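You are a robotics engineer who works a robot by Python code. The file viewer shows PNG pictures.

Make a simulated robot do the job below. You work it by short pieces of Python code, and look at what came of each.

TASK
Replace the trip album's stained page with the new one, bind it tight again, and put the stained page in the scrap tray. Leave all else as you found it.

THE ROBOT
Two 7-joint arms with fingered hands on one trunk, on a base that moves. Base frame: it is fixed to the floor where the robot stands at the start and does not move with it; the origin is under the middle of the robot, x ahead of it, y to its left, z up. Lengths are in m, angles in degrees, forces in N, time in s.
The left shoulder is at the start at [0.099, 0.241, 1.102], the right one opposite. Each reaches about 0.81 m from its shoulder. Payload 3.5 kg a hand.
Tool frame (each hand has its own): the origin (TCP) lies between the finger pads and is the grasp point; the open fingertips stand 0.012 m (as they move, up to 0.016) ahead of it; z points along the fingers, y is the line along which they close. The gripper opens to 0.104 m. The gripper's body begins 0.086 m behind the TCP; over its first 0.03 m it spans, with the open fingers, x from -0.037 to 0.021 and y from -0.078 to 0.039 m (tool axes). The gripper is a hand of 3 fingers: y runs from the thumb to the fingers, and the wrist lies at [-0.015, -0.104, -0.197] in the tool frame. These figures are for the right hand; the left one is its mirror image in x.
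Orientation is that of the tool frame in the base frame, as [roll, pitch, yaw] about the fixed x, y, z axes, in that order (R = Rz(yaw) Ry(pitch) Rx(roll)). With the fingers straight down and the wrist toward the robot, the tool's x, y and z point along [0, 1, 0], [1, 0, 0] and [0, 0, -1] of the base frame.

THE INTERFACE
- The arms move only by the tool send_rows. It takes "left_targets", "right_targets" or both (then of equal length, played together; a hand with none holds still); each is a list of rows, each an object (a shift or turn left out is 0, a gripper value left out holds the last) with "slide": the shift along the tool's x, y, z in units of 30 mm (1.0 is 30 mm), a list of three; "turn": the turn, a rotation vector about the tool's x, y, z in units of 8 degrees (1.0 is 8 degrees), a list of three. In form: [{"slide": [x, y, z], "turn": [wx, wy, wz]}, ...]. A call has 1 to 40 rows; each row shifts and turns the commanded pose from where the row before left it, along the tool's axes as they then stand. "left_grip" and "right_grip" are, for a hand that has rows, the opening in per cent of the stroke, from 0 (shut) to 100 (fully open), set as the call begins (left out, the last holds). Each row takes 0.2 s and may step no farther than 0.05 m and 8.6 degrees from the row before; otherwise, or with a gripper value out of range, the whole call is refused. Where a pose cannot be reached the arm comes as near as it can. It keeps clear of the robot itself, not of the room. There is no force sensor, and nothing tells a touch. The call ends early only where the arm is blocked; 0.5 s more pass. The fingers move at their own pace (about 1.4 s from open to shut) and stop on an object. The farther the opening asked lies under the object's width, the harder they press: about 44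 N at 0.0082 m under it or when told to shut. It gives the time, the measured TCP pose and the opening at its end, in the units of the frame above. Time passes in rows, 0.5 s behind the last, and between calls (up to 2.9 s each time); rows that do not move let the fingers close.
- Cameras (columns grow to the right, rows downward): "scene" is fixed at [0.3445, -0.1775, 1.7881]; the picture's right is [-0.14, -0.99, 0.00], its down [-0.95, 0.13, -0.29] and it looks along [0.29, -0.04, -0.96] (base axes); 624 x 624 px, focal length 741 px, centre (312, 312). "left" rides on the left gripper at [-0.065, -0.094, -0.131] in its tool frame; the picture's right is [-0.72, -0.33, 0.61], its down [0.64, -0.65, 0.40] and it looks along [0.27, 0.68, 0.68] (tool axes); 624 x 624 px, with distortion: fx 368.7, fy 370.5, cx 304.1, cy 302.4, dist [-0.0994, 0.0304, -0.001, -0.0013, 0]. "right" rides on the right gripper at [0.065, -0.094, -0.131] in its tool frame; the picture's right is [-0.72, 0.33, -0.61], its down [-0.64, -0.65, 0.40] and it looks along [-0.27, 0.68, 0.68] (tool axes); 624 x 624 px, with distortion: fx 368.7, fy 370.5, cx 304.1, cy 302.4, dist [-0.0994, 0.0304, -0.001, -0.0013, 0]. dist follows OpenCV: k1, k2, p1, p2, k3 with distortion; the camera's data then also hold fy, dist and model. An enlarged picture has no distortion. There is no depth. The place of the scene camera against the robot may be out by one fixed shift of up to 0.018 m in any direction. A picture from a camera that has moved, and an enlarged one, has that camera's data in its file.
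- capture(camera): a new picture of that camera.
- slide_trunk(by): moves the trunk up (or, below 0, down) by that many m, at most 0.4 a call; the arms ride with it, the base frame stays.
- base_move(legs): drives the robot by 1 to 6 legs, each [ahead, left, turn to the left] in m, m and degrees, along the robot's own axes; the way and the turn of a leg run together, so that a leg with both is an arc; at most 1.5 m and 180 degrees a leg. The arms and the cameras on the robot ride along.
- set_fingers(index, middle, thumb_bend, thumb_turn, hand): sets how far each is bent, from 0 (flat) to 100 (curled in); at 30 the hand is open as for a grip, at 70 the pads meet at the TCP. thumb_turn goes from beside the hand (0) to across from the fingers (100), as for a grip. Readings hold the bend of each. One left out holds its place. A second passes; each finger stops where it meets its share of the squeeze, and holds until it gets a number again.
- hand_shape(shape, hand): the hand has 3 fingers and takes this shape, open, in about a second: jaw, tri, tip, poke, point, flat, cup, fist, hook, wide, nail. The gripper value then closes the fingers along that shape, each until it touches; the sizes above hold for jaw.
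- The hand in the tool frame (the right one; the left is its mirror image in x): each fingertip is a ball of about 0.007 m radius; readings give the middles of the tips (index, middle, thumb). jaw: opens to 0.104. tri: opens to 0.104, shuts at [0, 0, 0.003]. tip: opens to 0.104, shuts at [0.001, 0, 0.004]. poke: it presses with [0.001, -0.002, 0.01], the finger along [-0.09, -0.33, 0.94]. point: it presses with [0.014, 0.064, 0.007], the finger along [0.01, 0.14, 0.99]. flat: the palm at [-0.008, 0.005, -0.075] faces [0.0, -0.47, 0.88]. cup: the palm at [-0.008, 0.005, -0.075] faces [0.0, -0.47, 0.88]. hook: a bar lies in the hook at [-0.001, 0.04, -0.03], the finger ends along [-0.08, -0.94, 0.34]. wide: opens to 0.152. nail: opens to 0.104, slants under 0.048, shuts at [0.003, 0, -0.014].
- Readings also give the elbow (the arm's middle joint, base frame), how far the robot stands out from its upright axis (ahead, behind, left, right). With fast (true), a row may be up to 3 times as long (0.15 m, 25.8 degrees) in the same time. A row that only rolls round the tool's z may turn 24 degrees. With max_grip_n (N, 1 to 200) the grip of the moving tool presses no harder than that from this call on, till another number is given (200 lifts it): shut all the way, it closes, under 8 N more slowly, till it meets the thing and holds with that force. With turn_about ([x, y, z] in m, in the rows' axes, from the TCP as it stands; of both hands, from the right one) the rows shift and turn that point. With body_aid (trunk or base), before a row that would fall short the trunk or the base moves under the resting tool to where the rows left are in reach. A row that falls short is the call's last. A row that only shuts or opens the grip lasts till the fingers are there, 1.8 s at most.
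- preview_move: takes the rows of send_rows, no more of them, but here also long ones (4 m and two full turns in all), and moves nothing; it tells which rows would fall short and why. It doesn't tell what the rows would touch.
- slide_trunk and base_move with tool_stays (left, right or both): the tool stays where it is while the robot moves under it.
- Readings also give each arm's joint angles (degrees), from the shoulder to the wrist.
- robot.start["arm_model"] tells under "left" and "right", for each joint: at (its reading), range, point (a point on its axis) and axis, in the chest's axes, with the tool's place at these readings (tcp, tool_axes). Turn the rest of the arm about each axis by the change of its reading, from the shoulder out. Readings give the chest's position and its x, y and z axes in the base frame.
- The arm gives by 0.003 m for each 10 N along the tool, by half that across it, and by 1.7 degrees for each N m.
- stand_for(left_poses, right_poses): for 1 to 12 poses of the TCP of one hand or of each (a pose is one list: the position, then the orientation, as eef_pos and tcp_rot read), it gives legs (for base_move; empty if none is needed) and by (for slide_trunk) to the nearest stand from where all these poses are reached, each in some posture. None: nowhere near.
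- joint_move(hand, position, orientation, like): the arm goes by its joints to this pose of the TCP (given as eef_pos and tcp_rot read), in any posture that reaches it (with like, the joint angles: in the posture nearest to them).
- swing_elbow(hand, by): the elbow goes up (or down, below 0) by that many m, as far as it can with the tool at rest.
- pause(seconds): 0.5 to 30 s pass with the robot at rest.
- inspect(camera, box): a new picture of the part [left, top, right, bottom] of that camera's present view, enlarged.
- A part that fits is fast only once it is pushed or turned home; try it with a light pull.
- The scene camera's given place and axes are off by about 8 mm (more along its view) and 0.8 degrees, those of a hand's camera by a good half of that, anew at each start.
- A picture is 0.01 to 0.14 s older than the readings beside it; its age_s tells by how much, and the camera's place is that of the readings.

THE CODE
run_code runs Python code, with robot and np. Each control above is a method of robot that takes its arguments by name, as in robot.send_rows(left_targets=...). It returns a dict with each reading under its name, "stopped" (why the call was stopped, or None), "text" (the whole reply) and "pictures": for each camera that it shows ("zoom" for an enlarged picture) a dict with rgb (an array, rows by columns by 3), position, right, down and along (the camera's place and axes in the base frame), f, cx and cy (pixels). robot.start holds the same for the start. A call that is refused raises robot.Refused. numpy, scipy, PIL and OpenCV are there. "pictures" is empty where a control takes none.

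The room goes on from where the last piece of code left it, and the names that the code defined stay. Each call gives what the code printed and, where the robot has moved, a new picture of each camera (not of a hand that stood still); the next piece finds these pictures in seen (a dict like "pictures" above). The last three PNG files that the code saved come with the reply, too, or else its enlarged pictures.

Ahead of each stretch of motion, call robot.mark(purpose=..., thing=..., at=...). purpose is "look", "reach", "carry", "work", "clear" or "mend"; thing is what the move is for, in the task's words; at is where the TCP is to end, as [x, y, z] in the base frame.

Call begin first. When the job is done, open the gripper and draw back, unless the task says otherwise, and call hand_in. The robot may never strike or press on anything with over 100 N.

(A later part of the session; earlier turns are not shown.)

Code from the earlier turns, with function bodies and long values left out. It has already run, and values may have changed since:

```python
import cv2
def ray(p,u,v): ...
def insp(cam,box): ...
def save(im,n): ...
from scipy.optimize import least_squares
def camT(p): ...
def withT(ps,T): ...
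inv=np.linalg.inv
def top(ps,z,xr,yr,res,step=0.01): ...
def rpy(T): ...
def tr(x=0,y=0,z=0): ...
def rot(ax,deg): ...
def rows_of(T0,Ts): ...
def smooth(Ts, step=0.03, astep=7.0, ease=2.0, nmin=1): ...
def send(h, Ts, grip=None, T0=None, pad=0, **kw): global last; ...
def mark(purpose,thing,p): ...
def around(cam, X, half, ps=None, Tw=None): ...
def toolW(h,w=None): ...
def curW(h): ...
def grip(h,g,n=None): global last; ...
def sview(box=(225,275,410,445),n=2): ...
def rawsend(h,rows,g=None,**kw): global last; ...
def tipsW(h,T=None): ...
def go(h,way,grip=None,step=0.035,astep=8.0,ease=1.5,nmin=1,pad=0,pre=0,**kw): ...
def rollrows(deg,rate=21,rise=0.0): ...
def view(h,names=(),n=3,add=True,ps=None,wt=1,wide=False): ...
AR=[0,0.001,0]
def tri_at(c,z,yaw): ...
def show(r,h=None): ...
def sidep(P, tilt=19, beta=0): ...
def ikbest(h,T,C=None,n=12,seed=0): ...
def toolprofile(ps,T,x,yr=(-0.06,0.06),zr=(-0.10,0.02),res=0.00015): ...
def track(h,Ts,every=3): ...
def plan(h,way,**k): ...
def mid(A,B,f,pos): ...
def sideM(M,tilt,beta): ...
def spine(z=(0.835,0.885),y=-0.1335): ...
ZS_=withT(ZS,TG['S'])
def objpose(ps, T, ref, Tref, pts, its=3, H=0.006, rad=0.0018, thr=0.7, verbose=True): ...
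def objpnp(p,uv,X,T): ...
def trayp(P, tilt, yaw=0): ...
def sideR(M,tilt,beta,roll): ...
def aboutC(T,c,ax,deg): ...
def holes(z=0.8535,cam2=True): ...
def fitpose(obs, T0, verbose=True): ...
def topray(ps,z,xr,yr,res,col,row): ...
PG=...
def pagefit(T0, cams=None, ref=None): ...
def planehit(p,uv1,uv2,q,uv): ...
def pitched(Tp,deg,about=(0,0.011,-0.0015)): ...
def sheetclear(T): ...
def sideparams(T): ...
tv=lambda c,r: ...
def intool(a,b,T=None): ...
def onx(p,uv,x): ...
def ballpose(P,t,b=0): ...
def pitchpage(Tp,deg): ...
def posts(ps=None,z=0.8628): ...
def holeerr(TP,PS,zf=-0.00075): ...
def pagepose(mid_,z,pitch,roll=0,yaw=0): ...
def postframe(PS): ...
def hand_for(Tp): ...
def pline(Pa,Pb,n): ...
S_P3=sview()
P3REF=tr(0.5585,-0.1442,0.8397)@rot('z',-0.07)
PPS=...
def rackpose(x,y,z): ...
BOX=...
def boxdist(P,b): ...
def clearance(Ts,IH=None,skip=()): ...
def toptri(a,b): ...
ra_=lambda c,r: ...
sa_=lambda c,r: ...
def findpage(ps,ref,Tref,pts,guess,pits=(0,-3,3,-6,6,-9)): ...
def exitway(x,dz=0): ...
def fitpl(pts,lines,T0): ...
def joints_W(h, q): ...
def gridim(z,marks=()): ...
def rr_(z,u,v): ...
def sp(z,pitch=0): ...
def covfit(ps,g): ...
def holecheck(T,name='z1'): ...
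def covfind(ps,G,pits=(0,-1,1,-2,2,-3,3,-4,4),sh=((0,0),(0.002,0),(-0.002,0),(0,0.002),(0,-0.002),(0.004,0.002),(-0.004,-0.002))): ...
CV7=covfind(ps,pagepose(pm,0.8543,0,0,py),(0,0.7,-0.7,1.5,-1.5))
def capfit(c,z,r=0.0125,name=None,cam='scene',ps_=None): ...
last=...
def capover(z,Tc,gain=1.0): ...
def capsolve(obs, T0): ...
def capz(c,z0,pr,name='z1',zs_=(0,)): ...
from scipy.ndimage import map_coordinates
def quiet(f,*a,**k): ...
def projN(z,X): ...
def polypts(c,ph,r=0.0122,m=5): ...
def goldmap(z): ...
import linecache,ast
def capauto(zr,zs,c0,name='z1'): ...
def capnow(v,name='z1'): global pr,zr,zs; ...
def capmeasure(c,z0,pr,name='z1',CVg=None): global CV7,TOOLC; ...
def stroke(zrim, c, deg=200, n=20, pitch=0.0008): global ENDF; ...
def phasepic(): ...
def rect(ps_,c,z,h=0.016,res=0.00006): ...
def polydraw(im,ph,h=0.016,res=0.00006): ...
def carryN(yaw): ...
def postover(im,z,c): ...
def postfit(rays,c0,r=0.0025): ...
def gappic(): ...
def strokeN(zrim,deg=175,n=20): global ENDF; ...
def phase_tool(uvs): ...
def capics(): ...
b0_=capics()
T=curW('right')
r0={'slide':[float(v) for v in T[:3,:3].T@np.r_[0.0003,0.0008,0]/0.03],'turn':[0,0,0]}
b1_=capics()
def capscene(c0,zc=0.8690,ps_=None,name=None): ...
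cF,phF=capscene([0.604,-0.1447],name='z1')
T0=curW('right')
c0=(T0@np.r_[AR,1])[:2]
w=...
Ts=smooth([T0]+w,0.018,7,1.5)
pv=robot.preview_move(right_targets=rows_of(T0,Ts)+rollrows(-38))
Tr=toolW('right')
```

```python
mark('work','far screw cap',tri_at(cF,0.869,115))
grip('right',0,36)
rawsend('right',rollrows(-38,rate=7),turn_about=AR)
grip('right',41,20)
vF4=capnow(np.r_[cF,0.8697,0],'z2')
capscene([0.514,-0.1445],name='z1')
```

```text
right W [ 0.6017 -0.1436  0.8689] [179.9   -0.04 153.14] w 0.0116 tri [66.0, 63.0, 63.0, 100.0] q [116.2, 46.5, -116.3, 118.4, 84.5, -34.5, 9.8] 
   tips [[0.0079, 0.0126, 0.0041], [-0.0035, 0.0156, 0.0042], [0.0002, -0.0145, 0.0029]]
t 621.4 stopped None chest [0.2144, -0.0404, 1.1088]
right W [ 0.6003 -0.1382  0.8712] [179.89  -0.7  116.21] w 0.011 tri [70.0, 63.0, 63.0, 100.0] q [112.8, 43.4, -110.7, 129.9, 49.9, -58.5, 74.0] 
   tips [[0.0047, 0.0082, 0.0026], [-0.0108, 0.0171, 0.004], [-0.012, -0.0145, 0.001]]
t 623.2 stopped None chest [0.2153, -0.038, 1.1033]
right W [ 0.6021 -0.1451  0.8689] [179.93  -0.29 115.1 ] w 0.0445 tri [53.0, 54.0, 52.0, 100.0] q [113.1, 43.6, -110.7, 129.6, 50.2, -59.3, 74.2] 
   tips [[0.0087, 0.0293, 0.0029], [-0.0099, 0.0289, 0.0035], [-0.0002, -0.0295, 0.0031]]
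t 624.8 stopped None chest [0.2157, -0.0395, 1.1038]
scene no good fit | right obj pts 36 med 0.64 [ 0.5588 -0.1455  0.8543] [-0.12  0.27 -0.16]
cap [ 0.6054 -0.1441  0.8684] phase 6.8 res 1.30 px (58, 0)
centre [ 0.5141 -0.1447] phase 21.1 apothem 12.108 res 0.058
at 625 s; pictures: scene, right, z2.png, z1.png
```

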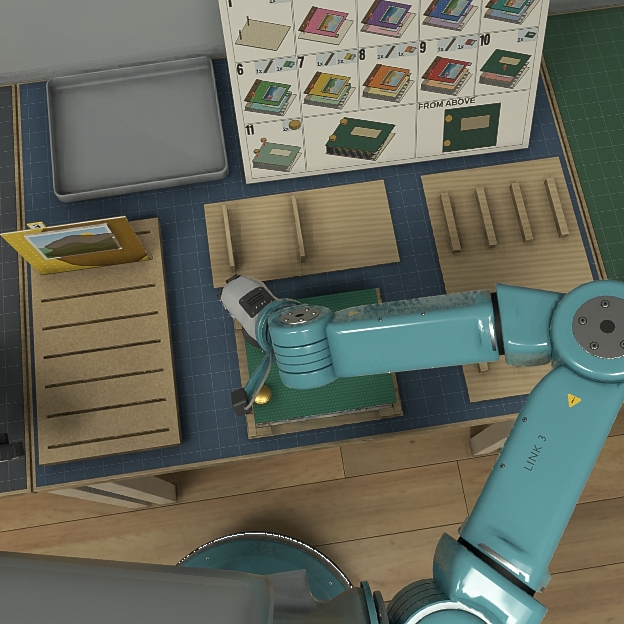

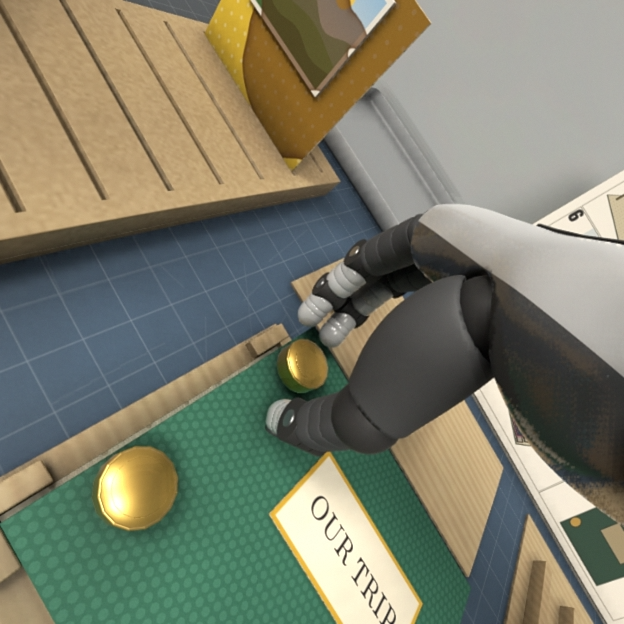

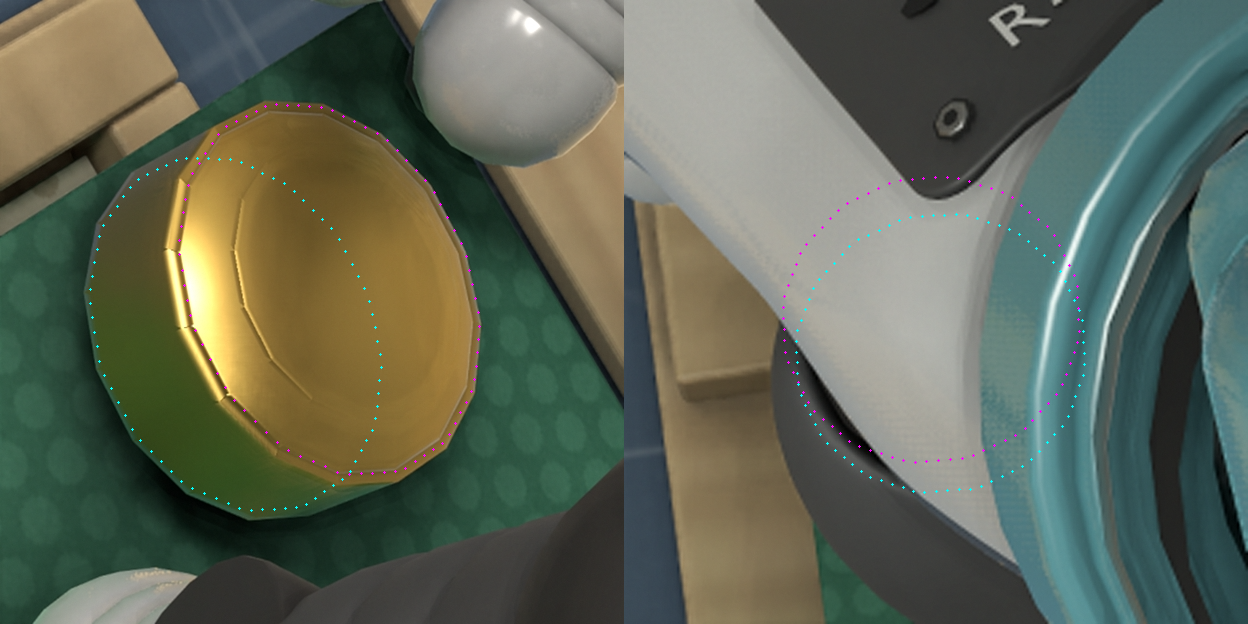

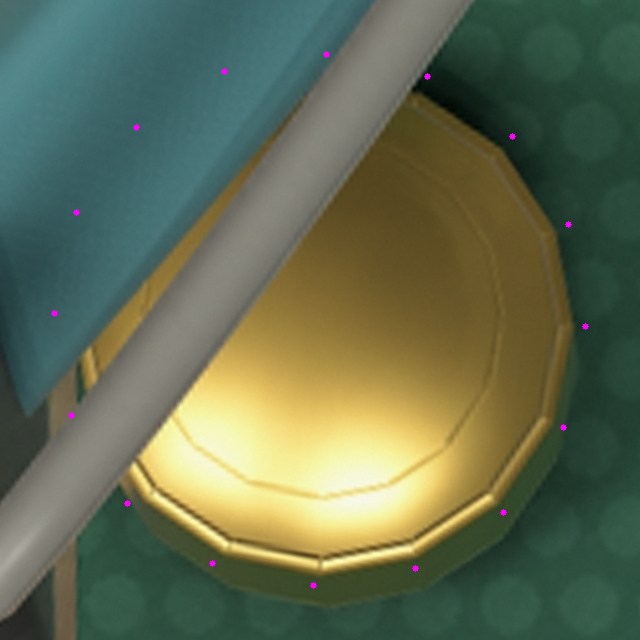

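```python
ks=sorted([k for k in linecache.cache if k.startswith('code')],key=lambda k:int(k[4:]))
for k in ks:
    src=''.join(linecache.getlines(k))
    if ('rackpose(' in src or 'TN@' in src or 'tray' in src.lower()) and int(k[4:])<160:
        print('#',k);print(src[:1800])
save(around('scene',[0.733,0.06,0.9],90)['rgb'],'z1');save(around('scene',[0.94,-0.01,0.82],110)['rgb'],'z2')
```

```text
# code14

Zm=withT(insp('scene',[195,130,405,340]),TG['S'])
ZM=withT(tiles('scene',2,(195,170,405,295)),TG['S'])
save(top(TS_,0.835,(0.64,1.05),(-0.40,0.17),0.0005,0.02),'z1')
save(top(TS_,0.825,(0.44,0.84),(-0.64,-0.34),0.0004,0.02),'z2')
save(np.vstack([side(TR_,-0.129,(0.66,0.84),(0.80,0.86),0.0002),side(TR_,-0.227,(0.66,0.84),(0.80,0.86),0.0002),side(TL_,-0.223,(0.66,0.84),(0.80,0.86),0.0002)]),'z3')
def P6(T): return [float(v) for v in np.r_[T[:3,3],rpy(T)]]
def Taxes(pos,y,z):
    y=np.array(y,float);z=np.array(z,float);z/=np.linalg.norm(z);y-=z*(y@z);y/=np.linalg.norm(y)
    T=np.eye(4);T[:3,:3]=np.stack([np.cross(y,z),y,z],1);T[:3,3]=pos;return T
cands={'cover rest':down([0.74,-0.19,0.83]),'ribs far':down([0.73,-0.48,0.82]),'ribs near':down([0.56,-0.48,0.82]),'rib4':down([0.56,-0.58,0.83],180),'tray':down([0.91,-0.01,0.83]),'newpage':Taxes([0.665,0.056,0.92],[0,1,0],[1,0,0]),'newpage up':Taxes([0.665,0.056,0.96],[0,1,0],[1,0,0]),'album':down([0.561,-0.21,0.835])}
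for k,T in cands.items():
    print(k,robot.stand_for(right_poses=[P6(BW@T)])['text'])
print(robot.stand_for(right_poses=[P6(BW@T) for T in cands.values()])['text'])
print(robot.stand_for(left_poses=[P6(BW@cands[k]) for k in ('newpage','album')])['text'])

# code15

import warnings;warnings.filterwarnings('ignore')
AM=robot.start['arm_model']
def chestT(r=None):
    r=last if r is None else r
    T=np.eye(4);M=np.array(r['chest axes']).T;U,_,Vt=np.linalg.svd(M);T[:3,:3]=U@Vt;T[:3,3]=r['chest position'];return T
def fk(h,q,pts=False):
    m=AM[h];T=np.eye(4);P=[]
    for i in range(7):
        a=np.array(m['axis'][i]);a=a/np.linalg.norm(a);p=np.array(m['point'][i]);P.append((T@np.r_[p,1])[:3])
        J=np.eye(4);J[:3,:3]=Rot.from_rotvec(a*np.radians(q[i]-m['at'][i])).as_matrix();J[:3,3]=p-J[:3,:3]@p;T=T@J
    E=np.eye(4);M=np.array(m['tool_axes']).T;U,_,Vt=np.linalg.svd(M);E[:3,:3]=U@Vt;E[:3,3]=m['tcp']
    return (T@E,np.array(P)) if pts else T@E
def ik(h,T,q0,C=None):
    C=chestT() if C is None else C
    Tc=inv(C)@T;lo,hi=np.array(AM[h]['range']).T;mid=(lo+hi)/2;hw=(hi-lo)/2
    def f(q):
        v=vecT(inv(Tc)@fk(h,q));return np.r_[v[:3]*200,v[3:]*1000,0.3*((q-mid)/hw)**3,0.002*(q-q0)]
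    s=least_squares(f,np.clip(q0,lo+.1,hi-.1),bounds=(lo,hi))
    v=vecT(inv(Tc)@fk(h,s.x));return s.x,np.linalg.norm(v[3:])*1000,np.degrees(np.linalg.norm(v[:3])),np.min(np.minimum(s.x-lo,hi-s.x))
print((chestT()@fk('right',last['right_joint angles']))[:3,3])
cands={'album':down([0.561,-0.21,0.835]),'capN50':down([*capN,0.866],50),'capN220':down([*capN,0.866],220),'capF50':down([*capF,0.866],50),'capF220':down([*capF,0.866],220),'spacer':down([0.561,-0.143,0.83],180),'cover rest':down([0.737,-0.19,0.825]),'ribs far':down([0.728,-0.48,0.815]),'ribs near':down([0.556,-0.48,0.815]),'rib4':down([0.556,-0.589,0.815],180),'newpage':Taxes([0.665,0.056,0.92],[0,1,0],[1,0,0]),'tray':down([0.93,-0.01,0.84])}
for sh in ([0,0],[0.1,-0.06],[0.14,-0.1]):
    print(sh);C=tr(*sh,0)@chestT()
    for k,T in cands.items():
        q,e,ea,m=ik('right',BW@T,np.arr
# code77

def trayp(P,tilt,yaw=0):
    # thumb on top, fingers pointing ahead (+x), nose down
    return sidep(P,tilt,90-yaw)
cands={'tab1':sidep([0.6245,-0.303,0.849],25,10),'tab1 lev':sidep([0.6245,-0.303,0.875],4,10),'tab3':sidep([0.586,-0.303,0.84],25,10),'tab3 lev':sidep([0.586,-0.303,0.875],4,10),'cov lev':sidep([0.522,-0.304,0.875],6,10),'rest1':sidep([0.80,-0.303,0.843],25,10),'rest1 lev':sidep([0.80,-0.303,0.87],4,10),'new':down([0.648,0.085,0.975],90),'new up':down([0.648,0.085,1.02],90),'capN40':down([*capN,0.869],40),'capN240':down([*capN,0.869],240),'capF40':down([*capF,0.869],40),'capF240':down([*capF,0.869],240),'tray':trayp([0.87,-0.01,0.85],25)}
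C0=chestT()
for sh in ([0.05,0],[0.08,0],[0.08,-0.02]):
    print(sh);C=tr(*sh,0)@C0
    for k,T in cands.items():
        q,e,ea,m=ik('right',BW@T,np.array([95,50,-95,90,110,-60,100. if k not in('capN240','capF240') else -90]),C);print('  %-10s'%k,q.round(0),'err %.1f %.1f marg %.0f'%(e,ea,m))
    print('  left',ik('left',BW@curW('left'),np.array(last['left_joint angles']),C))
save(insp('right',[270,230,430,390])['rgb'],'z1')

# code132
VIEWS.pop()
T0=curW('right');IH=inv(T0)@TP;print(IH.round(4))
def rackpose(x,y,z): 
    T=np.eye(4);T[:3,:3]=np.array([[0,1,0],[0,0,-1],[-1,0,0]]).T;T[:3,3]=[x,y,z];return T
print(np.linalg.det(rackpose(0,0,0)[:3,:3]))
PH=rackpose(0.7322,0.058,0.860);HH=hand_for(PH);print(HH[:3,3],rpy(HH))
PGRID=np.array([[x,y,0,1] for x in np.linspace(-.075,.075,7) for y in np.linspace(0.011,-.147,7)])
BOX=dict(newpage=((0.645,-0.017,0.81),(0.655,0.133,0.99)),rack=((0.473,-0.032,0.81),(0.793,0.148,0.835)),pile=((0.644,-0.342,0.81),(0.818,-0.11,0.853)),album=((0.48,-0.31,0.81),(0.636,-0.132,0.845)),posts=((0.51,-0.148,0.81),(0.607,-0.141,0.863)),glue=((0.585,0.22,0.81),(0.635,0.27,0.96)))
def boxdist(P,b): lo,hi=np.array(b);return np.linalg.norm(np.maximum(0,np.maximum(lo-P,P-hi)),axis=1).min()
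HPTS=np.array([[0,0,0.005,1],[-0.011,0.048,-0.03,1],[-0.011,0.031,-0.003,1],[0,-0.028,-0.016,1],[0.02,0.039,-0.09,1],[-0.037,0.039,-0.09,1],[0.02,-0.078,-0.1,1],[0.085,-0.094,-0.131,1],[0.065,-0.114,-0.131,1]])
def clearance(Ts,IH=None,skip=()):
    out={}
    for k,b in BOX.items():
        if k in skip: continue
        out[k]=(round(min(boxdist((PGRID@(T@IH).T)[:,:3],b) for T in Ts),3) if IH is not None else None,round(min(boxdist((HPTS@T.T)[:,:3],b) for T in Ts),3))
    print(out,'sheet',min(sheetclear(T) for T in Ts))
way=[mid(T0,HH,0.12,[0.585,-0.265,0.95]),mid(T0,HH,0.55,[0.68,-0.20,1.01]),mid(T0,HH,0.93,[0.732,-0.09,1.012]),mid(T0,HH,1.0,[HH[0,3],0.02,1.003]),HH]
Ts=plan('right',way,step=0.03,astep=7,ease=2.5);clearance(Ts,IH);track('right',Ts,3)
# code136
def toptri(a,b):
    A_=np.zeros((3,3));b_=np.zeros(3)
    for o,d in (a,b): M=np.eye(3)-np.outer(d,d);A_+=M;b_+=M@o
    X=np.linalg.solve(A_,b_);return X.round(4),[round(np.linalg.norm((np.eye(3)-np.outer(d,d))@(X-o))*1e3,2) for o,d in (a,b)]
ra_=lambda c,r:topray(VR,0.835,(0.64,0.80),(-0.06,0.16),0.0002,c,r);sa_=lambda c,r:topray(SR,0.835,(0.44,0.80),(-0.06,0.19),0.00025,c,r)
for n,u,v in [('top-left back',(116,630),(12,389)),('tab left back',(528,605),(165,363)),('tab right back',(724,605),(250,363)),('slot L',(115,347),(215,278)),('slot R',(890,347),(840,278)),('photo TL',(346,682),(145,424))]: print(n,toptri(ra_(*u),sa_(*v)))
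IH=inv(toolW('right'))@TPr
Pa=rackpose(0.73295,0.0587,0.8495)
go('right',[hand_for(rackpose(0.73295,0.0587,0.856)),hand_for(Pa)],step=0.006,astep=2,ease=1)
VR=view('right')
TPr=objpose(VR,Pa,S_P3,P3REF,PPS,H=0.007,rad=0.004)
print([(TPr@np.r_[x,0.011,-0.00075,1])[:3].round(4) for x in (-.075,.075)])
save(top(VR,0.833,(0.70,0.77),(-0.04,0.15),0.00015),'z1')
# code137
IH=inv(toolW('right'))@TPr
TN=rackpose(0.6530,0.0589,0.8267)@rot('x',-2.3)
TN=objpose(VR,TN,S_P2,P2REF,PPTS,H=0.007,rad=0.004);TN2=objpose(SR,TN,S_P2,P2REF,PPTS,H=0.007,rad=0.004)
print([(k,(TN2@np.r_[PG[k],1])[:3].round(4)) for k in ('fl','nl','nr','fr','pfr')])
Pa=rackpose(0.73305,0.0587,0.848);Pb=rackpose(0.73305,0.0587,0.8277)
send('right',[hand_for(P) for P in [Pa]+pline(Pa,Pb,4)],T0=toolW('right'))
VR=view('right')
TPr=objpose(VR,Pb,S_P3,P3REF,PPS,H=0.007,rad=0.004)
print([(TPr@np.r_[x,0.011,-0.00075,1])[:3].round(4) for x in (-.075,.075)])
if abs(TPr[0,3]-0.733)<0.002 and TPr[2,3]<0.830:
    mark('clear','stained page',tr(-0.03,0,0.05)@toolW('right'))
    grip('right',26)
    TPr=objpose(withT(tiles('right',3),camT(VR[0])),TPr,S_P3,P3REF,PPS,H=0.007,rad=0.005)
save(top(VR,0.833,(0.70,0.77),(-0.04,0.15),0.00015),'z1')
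at 625 s; pictures: z1.png, z2.png
```

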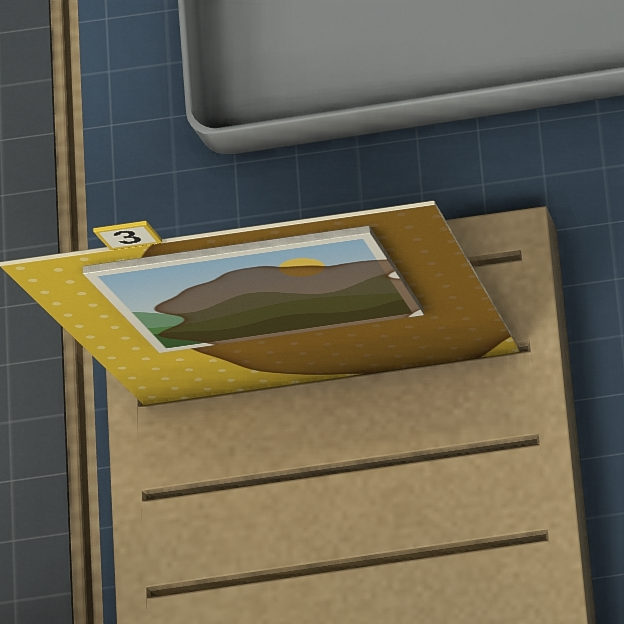

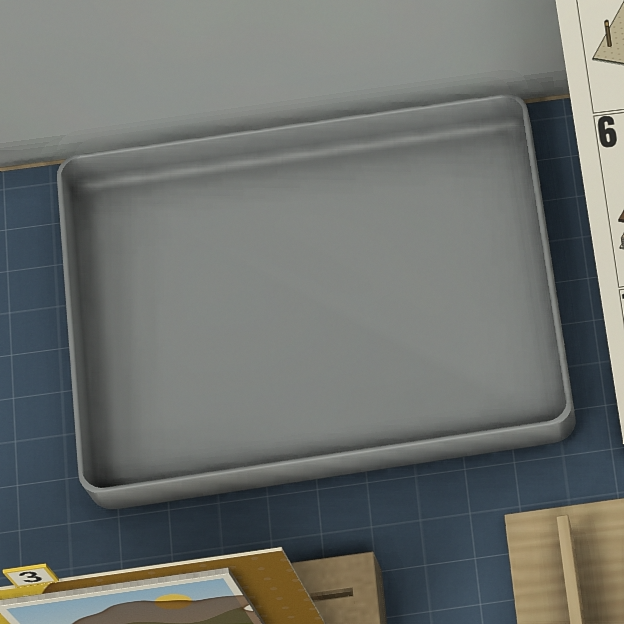

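```python
zt=around('scene',[0.94,-0.01,0.82],110)
def onz_(z,u,v,h):
    o,d=ray(z,u,v);return (o+d*(h-o[2])/d[2]).round(4)
def onx_(z,u,v,x):
    o,d=ray(z,u,v);return (o+d*(x-o[0])/d[0]).round(4)
b=onz_(zt,330,476,0.810);print('outer foot',b,'rim if upright',onx_(zt,330,456,b[0]))
ps=sview((30,40,250,215),2)
save(top(ps,0.845,(0.81,1.07),(-0.16,0.14),0.0004,0.02),'z1')
save(top(ps,0.813,(0.81,1.09),(-0.16,0.14),0.0004,0.02),'z2')
pr,s=quiet(view,'right')
sr=sview((0,200,170,290),2)
G=rackpose(0.7334,0.060,0.827)
for lean in (0,1.5,-1.5,3,-3):
    g=G@rot('x',lean);T=objpose(sr,g,S_P3,P3REF,PPS,H=0.007,rad=0.004)
    if T is not g: TS3=T;break
T=objpose(pr,TS3,S_P3,P3REF,PPS,H=0.007,rad=0.004)
print(PG)
print([(k,(TS3@np.r_[PG[k],1])[:3].round(4)) for k in PG])
save(insp('right',[310,60,470,220])['rgb'],'z3')
```

```text
outer foot [ 0.8508 -0.0097  0.81  ] rim if upright [ 0.8508 -0.0143  0.831 ]
obj pts 26 med 0.05 [0.7333 0.0603 0.8266] [-90.53   0.05  90.17]
obj pts 20 med 0.07 [0.7337 0.0604 0.8262] [-90.57   0.08  90.16]
{'fl': [0.075, 0.011, 0], 'nl': [-0.075, 0.011, 0], 'nr': [-0.075, -0.147, 0], 'fr': [0.075, -0.147, 0], 'pfl': [0.05, -0.0603, 0.0029], 'pnl': [-0.05, -0.0603, 0.0029], 'pfr': [0.05, -0.1383, 0.0029], 'pnr': [-0.05, -0.1383, 0.0029]}
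[('fl', array([0.7332, 0.1353, 0.8155])), ('nl', array([ 0.7336, -0.0147,  0.8156])), ('nr', array([ 0.7321, -0.0145,  0.9736])), ('fr', array([0.7317, 0.1355, 0.9735])), ('pfl', array([0.7297, 0.1104, 0.8868])), ('pnl', array([0.73  , 0.0104, 0.8869])), ('pfr', array([0.7289, 0.1105, 0.9648])), ('pnr', array([0.7292, 0.0105, 0.9649]))]
at 625 s; pictures: z1.png, z2.png, z3.png
```

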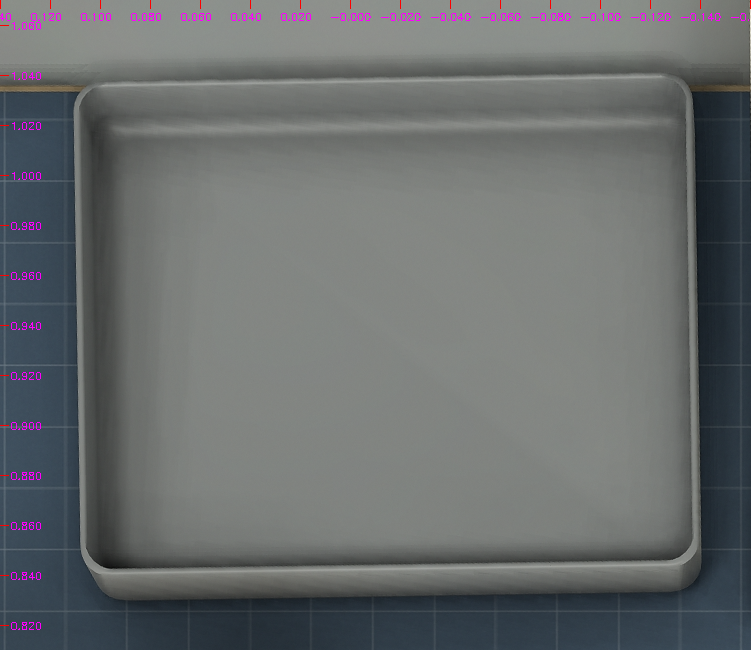

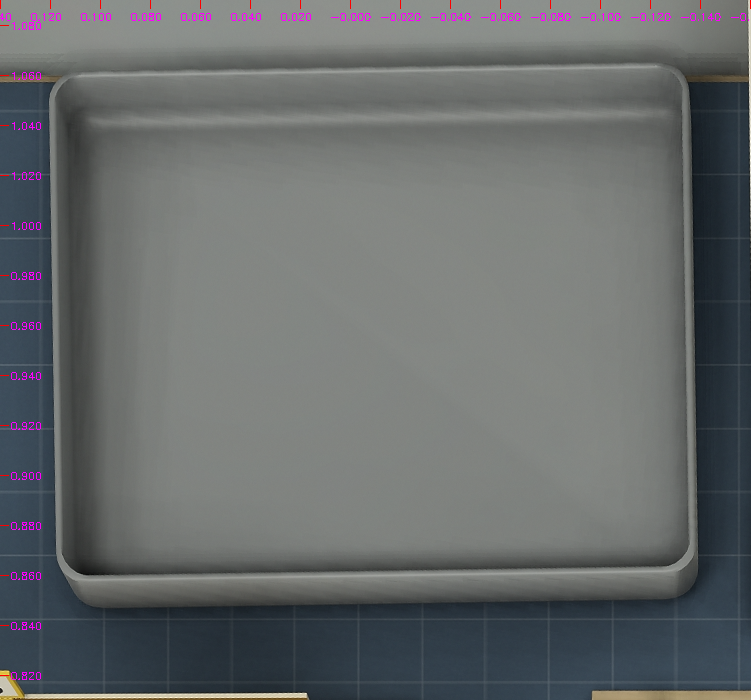

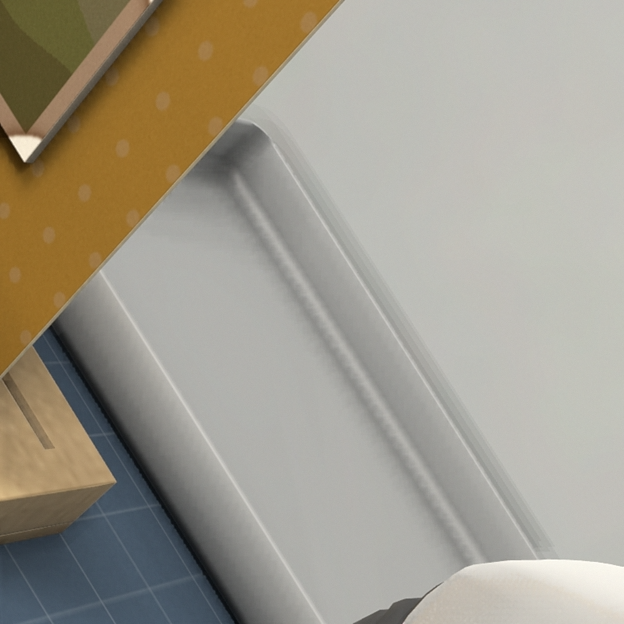

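```python
zq=withT(insp('right',[310,60,470,220]),camT(pr[0]));oS=np.array(zt['position'])
def cross(Pa,Pb,uvs):
    n=np.cross(np.array(Pa)-oS,np.array(Pb)-oS);n/=np.linalg.norm(n)
    return [(lambda o,d:(o+d*((oS-o)@n)/(d@n)).round(4))(*ray(zq,*uv)) for uv in uvs]
tp=lambda c,r:[1.07-r*0.0004,0.14-c*0.0004,0.845]
print('near rim inner',cross(tp(130,568),tp(650,560),[(103,272),(322,616)]))
print('far rim',cross(tp(130,83),tp(650,75),[(275,143),(533,546)]))
print('far fillet',cross(tp(130,131),tp(650,123),[(240,186),(470,548)]))
print('near foot',cross(tp(130,599),tp(650,591),[(60,335),(230,612)]))
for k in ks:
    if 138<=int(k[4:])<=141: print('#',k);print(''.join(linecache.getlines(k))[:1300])
save(zq['rgb'],'z1')
```

```text
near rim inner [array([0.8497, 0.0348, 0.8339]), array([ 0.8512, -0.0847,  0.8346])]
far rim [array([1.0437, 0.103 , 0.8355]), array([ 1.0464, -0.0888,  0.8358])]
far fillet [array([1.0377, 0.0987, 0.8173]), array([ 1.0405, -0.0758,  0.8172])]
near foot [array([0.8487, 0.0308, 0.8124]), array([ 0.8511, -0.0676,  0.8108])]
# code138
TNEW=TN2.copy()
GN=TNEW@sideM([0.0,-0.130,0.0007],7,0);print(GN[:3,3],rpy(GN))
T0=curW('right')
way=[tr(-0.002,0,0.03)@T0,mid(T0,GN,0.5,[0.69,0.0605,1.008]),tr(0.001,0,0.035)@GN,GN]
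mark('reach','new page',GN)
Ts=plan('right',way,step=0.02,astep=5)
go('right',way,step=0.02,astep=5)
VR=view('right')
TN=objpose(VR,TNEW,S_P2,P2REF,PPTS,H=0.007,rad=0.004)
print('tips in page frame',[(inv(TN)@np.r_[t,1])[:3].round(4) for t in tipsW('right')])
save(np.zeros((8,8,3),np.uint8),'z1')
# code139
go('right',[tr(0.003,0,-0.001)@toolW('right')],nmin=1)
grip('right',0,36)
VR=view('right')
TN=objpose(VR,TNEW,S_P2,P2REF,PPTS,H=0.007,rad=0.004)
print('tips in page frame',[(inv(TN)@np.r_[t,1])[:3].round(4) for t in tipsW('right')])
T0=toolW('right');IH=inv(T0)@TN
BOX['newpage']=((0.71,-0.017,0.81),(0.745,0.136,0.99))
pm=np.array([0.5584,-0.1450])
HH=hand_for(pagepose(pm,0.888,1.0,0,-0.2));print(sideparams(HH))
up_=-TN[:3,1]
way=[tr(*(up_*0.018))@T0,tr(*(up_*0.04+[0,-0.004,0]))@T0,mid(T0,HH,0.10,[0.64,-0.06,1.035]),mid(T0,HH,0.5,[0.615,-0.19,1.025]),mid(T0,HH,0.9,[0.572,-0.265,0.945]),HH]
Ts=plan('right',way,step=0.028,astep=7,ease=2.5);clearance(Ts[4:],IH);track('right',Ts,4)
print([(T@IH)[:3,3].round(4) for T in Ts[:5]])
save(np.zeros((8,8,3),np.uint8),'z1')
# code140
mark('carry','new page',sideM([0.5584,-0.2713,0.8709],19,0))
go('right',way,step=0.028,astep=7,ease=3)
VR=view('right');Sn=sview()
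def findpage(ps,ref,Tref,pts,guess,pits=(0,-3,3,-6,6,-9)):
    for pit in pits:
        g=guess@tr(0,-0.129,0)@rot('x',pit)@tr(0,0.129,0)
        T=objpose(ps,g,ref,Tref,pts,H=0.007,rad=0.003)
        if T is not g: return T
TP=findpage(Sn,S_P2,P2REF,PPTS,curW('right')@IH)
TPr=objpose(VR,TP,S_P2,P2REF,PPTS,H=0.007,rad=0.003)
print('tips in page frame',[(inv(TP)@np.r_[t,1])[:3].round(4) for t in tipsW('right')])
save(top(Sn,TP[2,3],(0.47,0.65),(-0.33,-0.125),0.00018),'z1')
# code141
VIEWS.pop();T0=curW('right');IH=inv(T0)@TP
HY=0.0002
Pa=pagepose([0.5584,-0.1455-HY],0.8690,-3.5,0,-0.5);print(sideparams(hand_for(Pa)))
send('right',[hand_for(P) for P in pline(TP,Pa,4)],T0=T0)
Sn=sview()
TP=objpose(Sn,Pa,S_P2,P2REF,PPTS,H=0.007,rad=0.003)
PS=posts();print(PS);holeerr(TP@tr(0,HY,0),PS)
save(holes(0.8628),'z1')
at 625 s; pictures: z1.png
```

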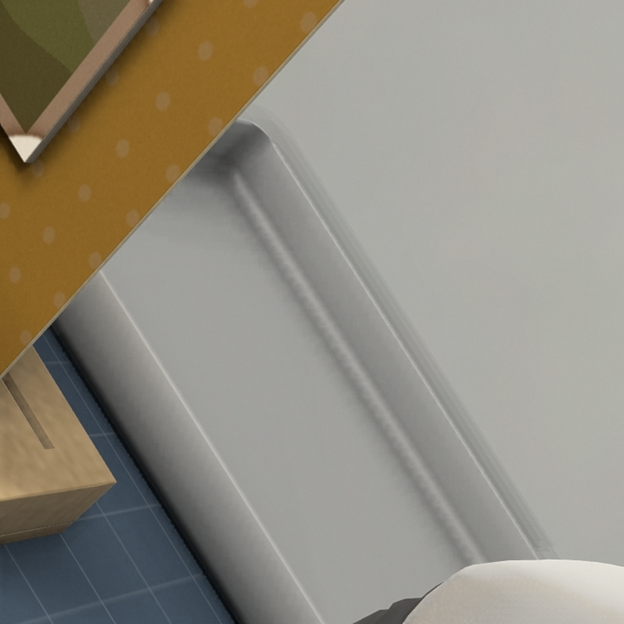

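```python
GS=TS3@sideM([-0.008,-0.130,0.0007],7,0);print(GS[:3,3],rpy(GS))
T0=curW('right');c0=(T0@np.r_[AR,1])[:2]
HS=tr(-0.001,0,0.05)@GS
way=[tri_at(c0,0.895,113),mid(T0,HS,0.45,[0.635,-0.085,0.965]),mid(T0,HS,0.85,[0.688,0.005,1.012]),HS]
Ts1=smooth([T0]+way,0.03,7,2);print(len(Ts1))
IH=inv(GS)@TS3
def traypose(xs,y,zs_,th,yaw=0.8):
    # spine edge at (xs,y,zs_), page sloping up toward the robot by th, face down
    return tr(xs,y,zs_)@rot('z',yaw)@rot('y',-(90-th))@rackpose(0,0,0)@tr(0,-0.011,0)
print((traypose(1.032,-0.012,0.8155,42)@np.r_[0,-0.147,0,1]),traypose(1.032,-0.012,0.8155,42)[:3,2])
Pw=[tr(0,0,0.018)@TS3,tr(0,0,0.038)@TS3,traypose(0.80,0.045,0.876,78,0.2),traypose(0.92,0.010,0.872,58,0.6),traypose(1.015,-0.010,0.838,43)]
Ts2=smooth([GS]+[hand_for(P) for P in Pw],0.02,4,2.5);print(len(Ts2))
Ts3=[hand_for(traypose(1.032,-0.012,0.8155,42))]
track('right',Ts1+[GS]+Ts2+Ts3,3)
print(robot.preview_move(right_targets=rows_of(T0,Ts1+[GS]+Ts2+Ts3)[:40])['text'][:300])
BOX['newpage']=((0.728,-0.015,0.81),(0.735,0.136,0.99));BOX['album']=((0.48,-0.315,0.81),(0.64,-0.13,0.855));BOX['tray']=((0.847,-0.138,0.81),(1.047,0.112,0.835));BOX.pop('pile',None)
clearance(Ts1[2:]);clearance(Ts2+Ts3,IH,skip=('newpage',))
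print([(T@IH@np.r_[0,0.011,0,1])[:3].round(3).tolist() for T in Ts2])
```

```text
[0.7309 0.0525 0.96  ] [172.4657   0.0534  90.1687]
13
[ 0.9146 -0.0136  0.9212  1.    ] [-0.6691 -0.0093 -0.7431]
17
0 [ 0.602 -0.145  0.878] [100.  46. -95. 130.  51. -69.  67.] 0.0 14
3 [ 0.618 -0.117  0.94 ] [107.  38. -89. 127.  57. -79.  74.] 0.0 17
6 [ 0.651 -0.056  0.987] [117.  23. -92. 114.  62. -81.  83.] 0.0 30
9 [0.693 0.011 1.012] [121.   7. -94.  94.  64. -82.  86.] 0.0 30
12 [0.73  0.052 1.01 ] [117.  -4. -92.  76.  61. -82.  81.] 0.0 19
15 [0.731 0.052 0.977] [112.  -4. -92.  77.  56. -82.  83.] 0.0 19
18 [0.751 0.044 1.014] [115.  -2. -92.  78.  51. -82.  83.] 0.0 21
21 [0.796 0.023 1.013] [107.   2. -89.  80.  31. -80.  83.] 0.0 25
24 [0.841 0.002 0.995] [ 93.   4. -81.  79.   5. -74.  79.] 0.0 27
27 [ 0.886 -0.014  0.96 ] [ 81.   2. -75.  67. -18. -61.  83.] 0.0 25
30 [ 0.909 -0.019  0.936] [ 77.  -1. -73.  57. -33. -53.  92.] 0.0 22
31 [ 0.924 -0.022  0.911] [ 77.  -5. -74.  45. -40. -47. 101.] 0.0 18
every row is in reach
right fingertips at the last pose, as now bent (base frame): [[0.948, -0.006, 0.923], [0.949, -0.023, 0.922], [0.914, -0.015, 0.875]]
{'newpage': (None, np.float64(0.015)), 'rack': (None, np.float64(0.131)), 'album': (None, np.float64(0.062)), 'posts': (None, np.float64(0.054)), 'glue': (None, np.float64(0.187)), 'tray': (None, np.float64(0.202))} sheet 0.341
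{'rack': (np.float64(0.0), np.float64(0.058)), 'album': (np.float64(0.148), np.float64(0.206)), 'posts': (np.float64(0.179), np.float64(0.231)), 'glue': (np.float64(0.129), np.float64(0.148)), 'tray': (np.float64(0.0), np.float64(0.063))} sheet 0.111
[[0.733, 0.06, 0.821], [0.733, 0.06, 0.833], [0.733, 0.06, 0.85], [0.746, 0.058, 0.862], [0.771, 0.052, 0.871], [0.798, 0.046, 0.876], [0.822, 0.039, 0.877], [0.846, 0.032, 0.877], [0.87, 0.024, 0.876], [0.894, 0.017, 0.874], [0.917, 0.011, 0.872], [0.941, 0.005, 0.868], [0.963, -0.0, 0.862], [0.983, -0.004, 0.854], [0.999, -0.007, 0.846], [1.01, -0.009, 0.841], [1.015, -0.01, 0.838]]
at 625 s; pictures: scene
```

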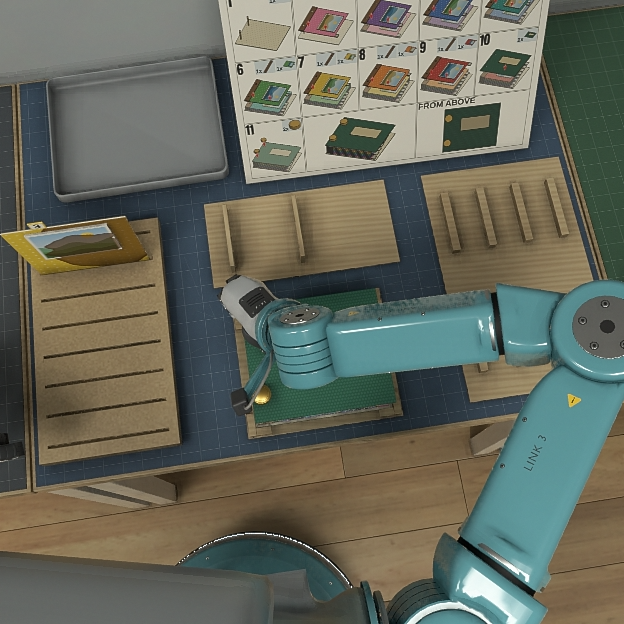

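```python
mark('reach','stained page',GS)
send('right',Ts1,T0=T0)
if not last['stopped']:
    last=robot.hand_shape(shape='jaw',hand='right');show(last,'right')
    pr=view('right');Tr=toolW('right')
    Tp=objpose(pr,TS3,S_P3,P3REF,PPS,H=0.007,rad=0.004)
    print('tool',Tr[:3,3],curW('right')[:3,3],'want',HS[:3,3])
    ps=sview((215,265,425,440),2);T=covfind(ps,CV7,(0,))
    save(around('scene',[0.558,-0.22,0.85],110)['rgb'],'z1')
```

```text
right W [0.7292 0.053  1.0087] [172.57   0.17  90.13] w 0.044 tri [54.0, 54.0, 52.0, 100.0] q [120.4, -4.7, -97.5, 75.2, 65.1, -78.5, 83.3] 
   tips [[0.009, 0.028, 0.003], [-0.0093, 0.0288, 0.0037], [-0.0002, -0.0295, 0.0031]]
t 627.9 stopped None chest [0.2143, -0.0391, 1.1077]
right W [0.7294 0.0526 1.0087] [172.52   0.16  90.12] w 0.0981 jaw [30.0, 31.0, 33.0, 98.0] q [120.4, -4.6, -97.6, 75.4, 65.1, -78.4, 83.4] 
   tips [[0.0059, 0.0577, 0.0031], [-0.0103, 0.0585, 0.004], [-0.0001, -0.0591, 0.0026]]
t 628.8 stopped None chest [0.2145, -0.039, 1.1077]
right pts 0 27 med 0.26 max 0.53 mrad vs guess: deg [ 0.01  0.07 -0.1 ] mm [-0.2  1.1  1. ]
tool by camera [0.7293 0.0535 1.0099] [172.5    0.27  90.15]
obj pts 22 med 0.15 [0.7334 0.0603 0.8263] [-90.53   0.01  90.19]
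tool [0.7293 0.0535 1.0099] [0.7294 0.0526 1.0087] want [0.7299 0.0525 1.01  ]
no good fit
at 629 s; pictures: scene, right, z1.png
```

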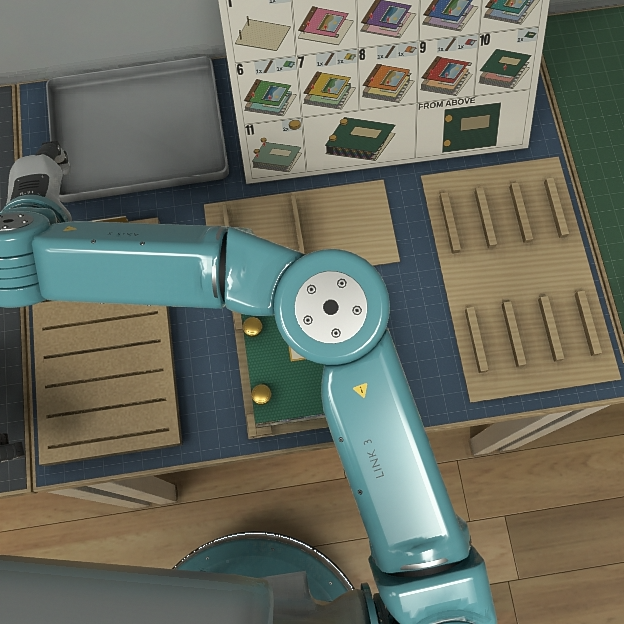

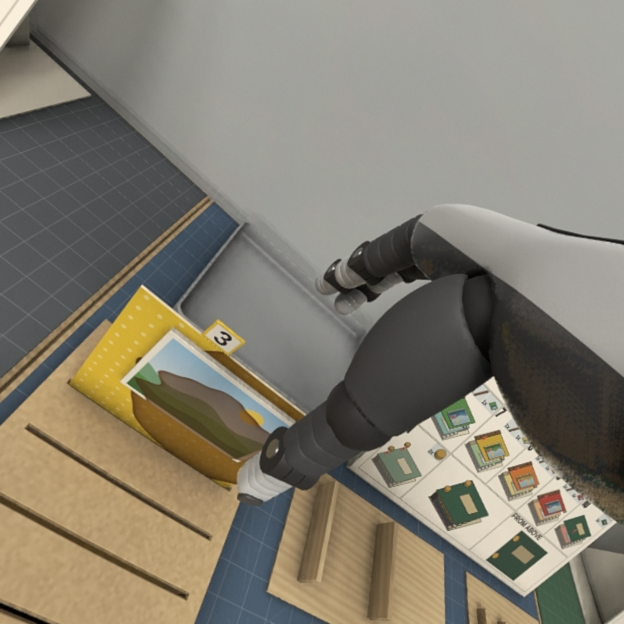

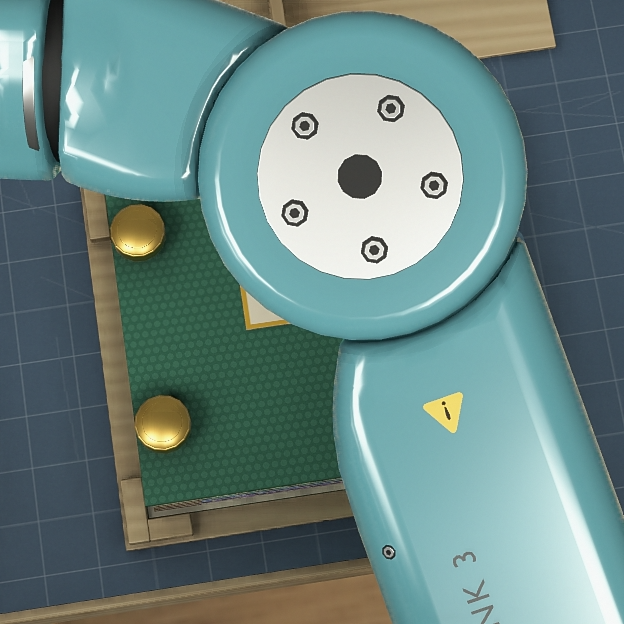

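```python
GS=Tp@sideM([-0.008,-0.130,0.0007],7,0)
mark('reach','stained page',GS)
go('right',[GS],grip=26,step=0.012,ease=1.5)
pr=view('right');Tr=toolW('right')
Tp=objpose(pr,Tp,S_P3,P3REF,PPS,H=0.007,rad=0.004)
print('tips in page frame',[(inv(Tp)@np.r_[t,1])[:3].round(4) for t in tipsW('right')])
save(np.zeros((8,8,3),np.uint8),'z1')
```

```text
6 rows
right W [0.733  0.0516 0.9596] [172.46   0.32  90.14] w 0.0272 jaw [64.0, 60.0, 60.0, 100.0] q [110.7, -4.0, -95.0, 76.5, 54.8, -80.0, 84.3] 
   tips [[0.0062, 0.0167, 0.0033], [-0.0107, 0.0202, 0.0023], [-0.0005, -0.0155, 0.0017]]
t 630.6 stopped None chest [0.2143, -0.039, 1.1082]
right pts 0 24 med 0.28 max 0.64 mrad vs guess: deg [-0.02 -0.07 -0.01] mm [-0.3  0.9  0.3]
tool by camera [0.7326 0.0526 0.9597] [172.53   0.29  90.17]
obj pts 24 med 0.09 [0.7334 0.0603 0.8265] [-90.57   0.02  90.21]
tips in page frame [array([-0.0015, -0.1319, -0.0175]), array([-0.0184, -0.1334, -0.0209]), array([-0.0082, -0.1297,  0.0147])]
at 631 s; pictures: scene, right, z1.png
```

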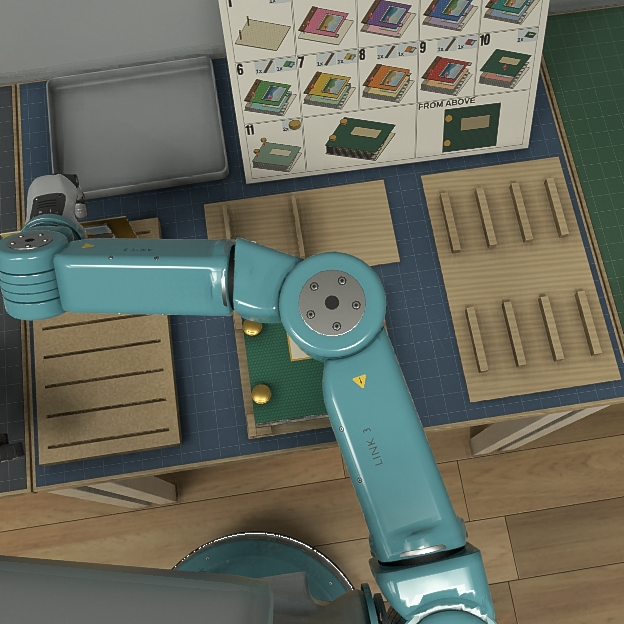

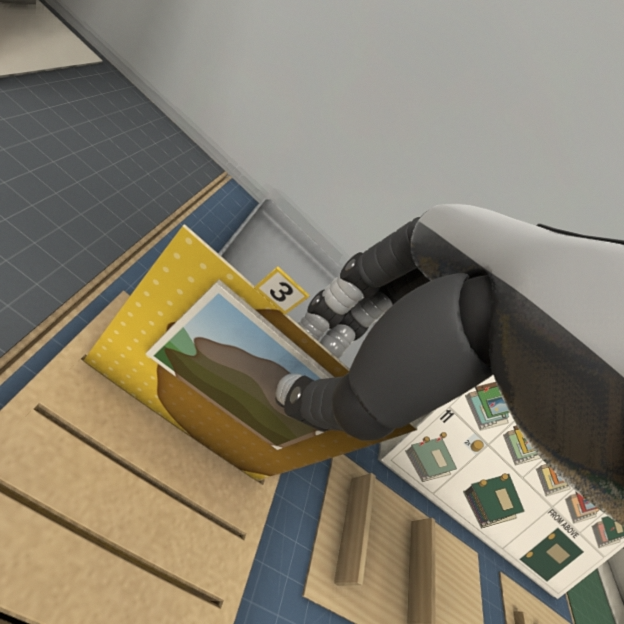

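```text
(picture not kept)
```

```python
grip('right',0,36)
pr=view('right');Tr=toolW('right')
Tp=objpose(pr,Tp,S_P3,P3REF,PPS,H=0.007,rad=0.004)
tp_=np.array([(inv(Tp)@np.r_[t,1])[:3] for t in tipsW('right')]);print(tp_.round(4))
IH=inv(Tr)@Tp;print(IH[:3,3],rpy(IH))
if np.abs(tp_[:,2]).max()<0.013:
    up_=-Tp[:3,1]
    Pw=[tr(*(up_*0.018))@Tp,tr(*(up_*0.038))@Tp,traypose(0.80,0.045,0.876,78,0.2),traypose(0.92,0.010,0.872,58,0.6),traypose(1.015,-0.010,0.838,43)]
    Ts2=smooth([Tr]+[hand_for(P) for P in Pw],0.02,4,2.5)
    mark('carry','stained page',hand_for(traypose(1.032,-0.012,0.8155,42)))
    send('right',Ts2,T0=Tr)
    pr=view('right');Tr=toolW('right');print(curW('right')[:3,3],rpy(curW('right')))
    Tp=findpage(pr,S_P3,P3REF,PPS,Tr@IH,(0,-2,2,-4,4))
    print('expected',(Tr@IH)[:3,3],rpy(Tr@IH))
    print([(Tp@np.r_[x,0.011,-0.00075,1])[:3].round(4) for x in (-.075,.075)])
save(around('scene',[0.94,-0.01,0.84],110)['rgb'],'z1')
```

```text
right W [0.7331 0.0515 0.9596] [172.48   0.33  90.09] w 0.0001 jaw [70.0, 70.0, 70.0, 100.0] q [110.8, -4.0, -95.0, 76.5, 54.9, -80.0, 84.3] 
   tips [[0.007, 0.0061, 0.0037], [-0.0105, 0.0058, 0.0037], [0.0002, -0.0068, 0.0029]]
t 632.1 stopped None chest [0.2144, -0.039, 1.1082]
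right pts 0 24 med 0.29 max 0.63 mrad vs guess: deg [-0.02 -0.09 -0.  ] mm [-0.1  0.7  0.4]
tool by camera [0.7329 0.0524 0.9598] [172.55   0.28  90.12]
obj pts 24 med 0.08 [0.7335 0.0605 0.8268] [-90.12   0.2   90.27]
[[-0.0016 -0.1301 -0.0062]
 [-0.0191 -0.1301 -0.0059]
 [-0.0084 -0.1293  0.0067]]
[ 0.0088 -0.0167  0.132 ] [97.333   0.0978 -0.1389]
right W [ 0.9087 -0.02    0.9369] [125.7   -0.39  90.48] w 0.0001 jaw [70.0, 70.0, 70.0, 100.0] q [95.3, -2.3, -110.7, 55.7, -9.0, -60.0, 115.6] 
   tips [[0.0057, 0.0048, 0.0045], [-0.0112, 0.0063, 0.0041], [0.0002, -0.0068, 0.0029]]
t 636.1 stopped None chest [0.2153, -0.0405, 1.1061]
few points 3
[ 0.9087 -0.02    0.9369] [125.7001  -0.3898  90.4809]
few 0
few 0
few 0
few 0
few 0
expected [0.7335 0.0605 0.8268] [-90.119    0.2045  90.2701]
Traceback (most recent call last):
  File "code235", line 15, in <module>
    print([(Tp@np.r_[x,0.011,-0.00075,1])[:3].round(4) for x in (-.075,.075)])
            ~~^~~~~~~~~~~~~~~~~~~~~~~~~~
ValueError: matmul: Input operand 0 does not have enough dimensions (has 0, gufunc core with signature (n?,k),(k,m?)->(n?,m?) requires 1)
at 636 s; pictures: scene, right, 3055_zoom.png, 3056_zoom.png, 3057_zoom.png
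```

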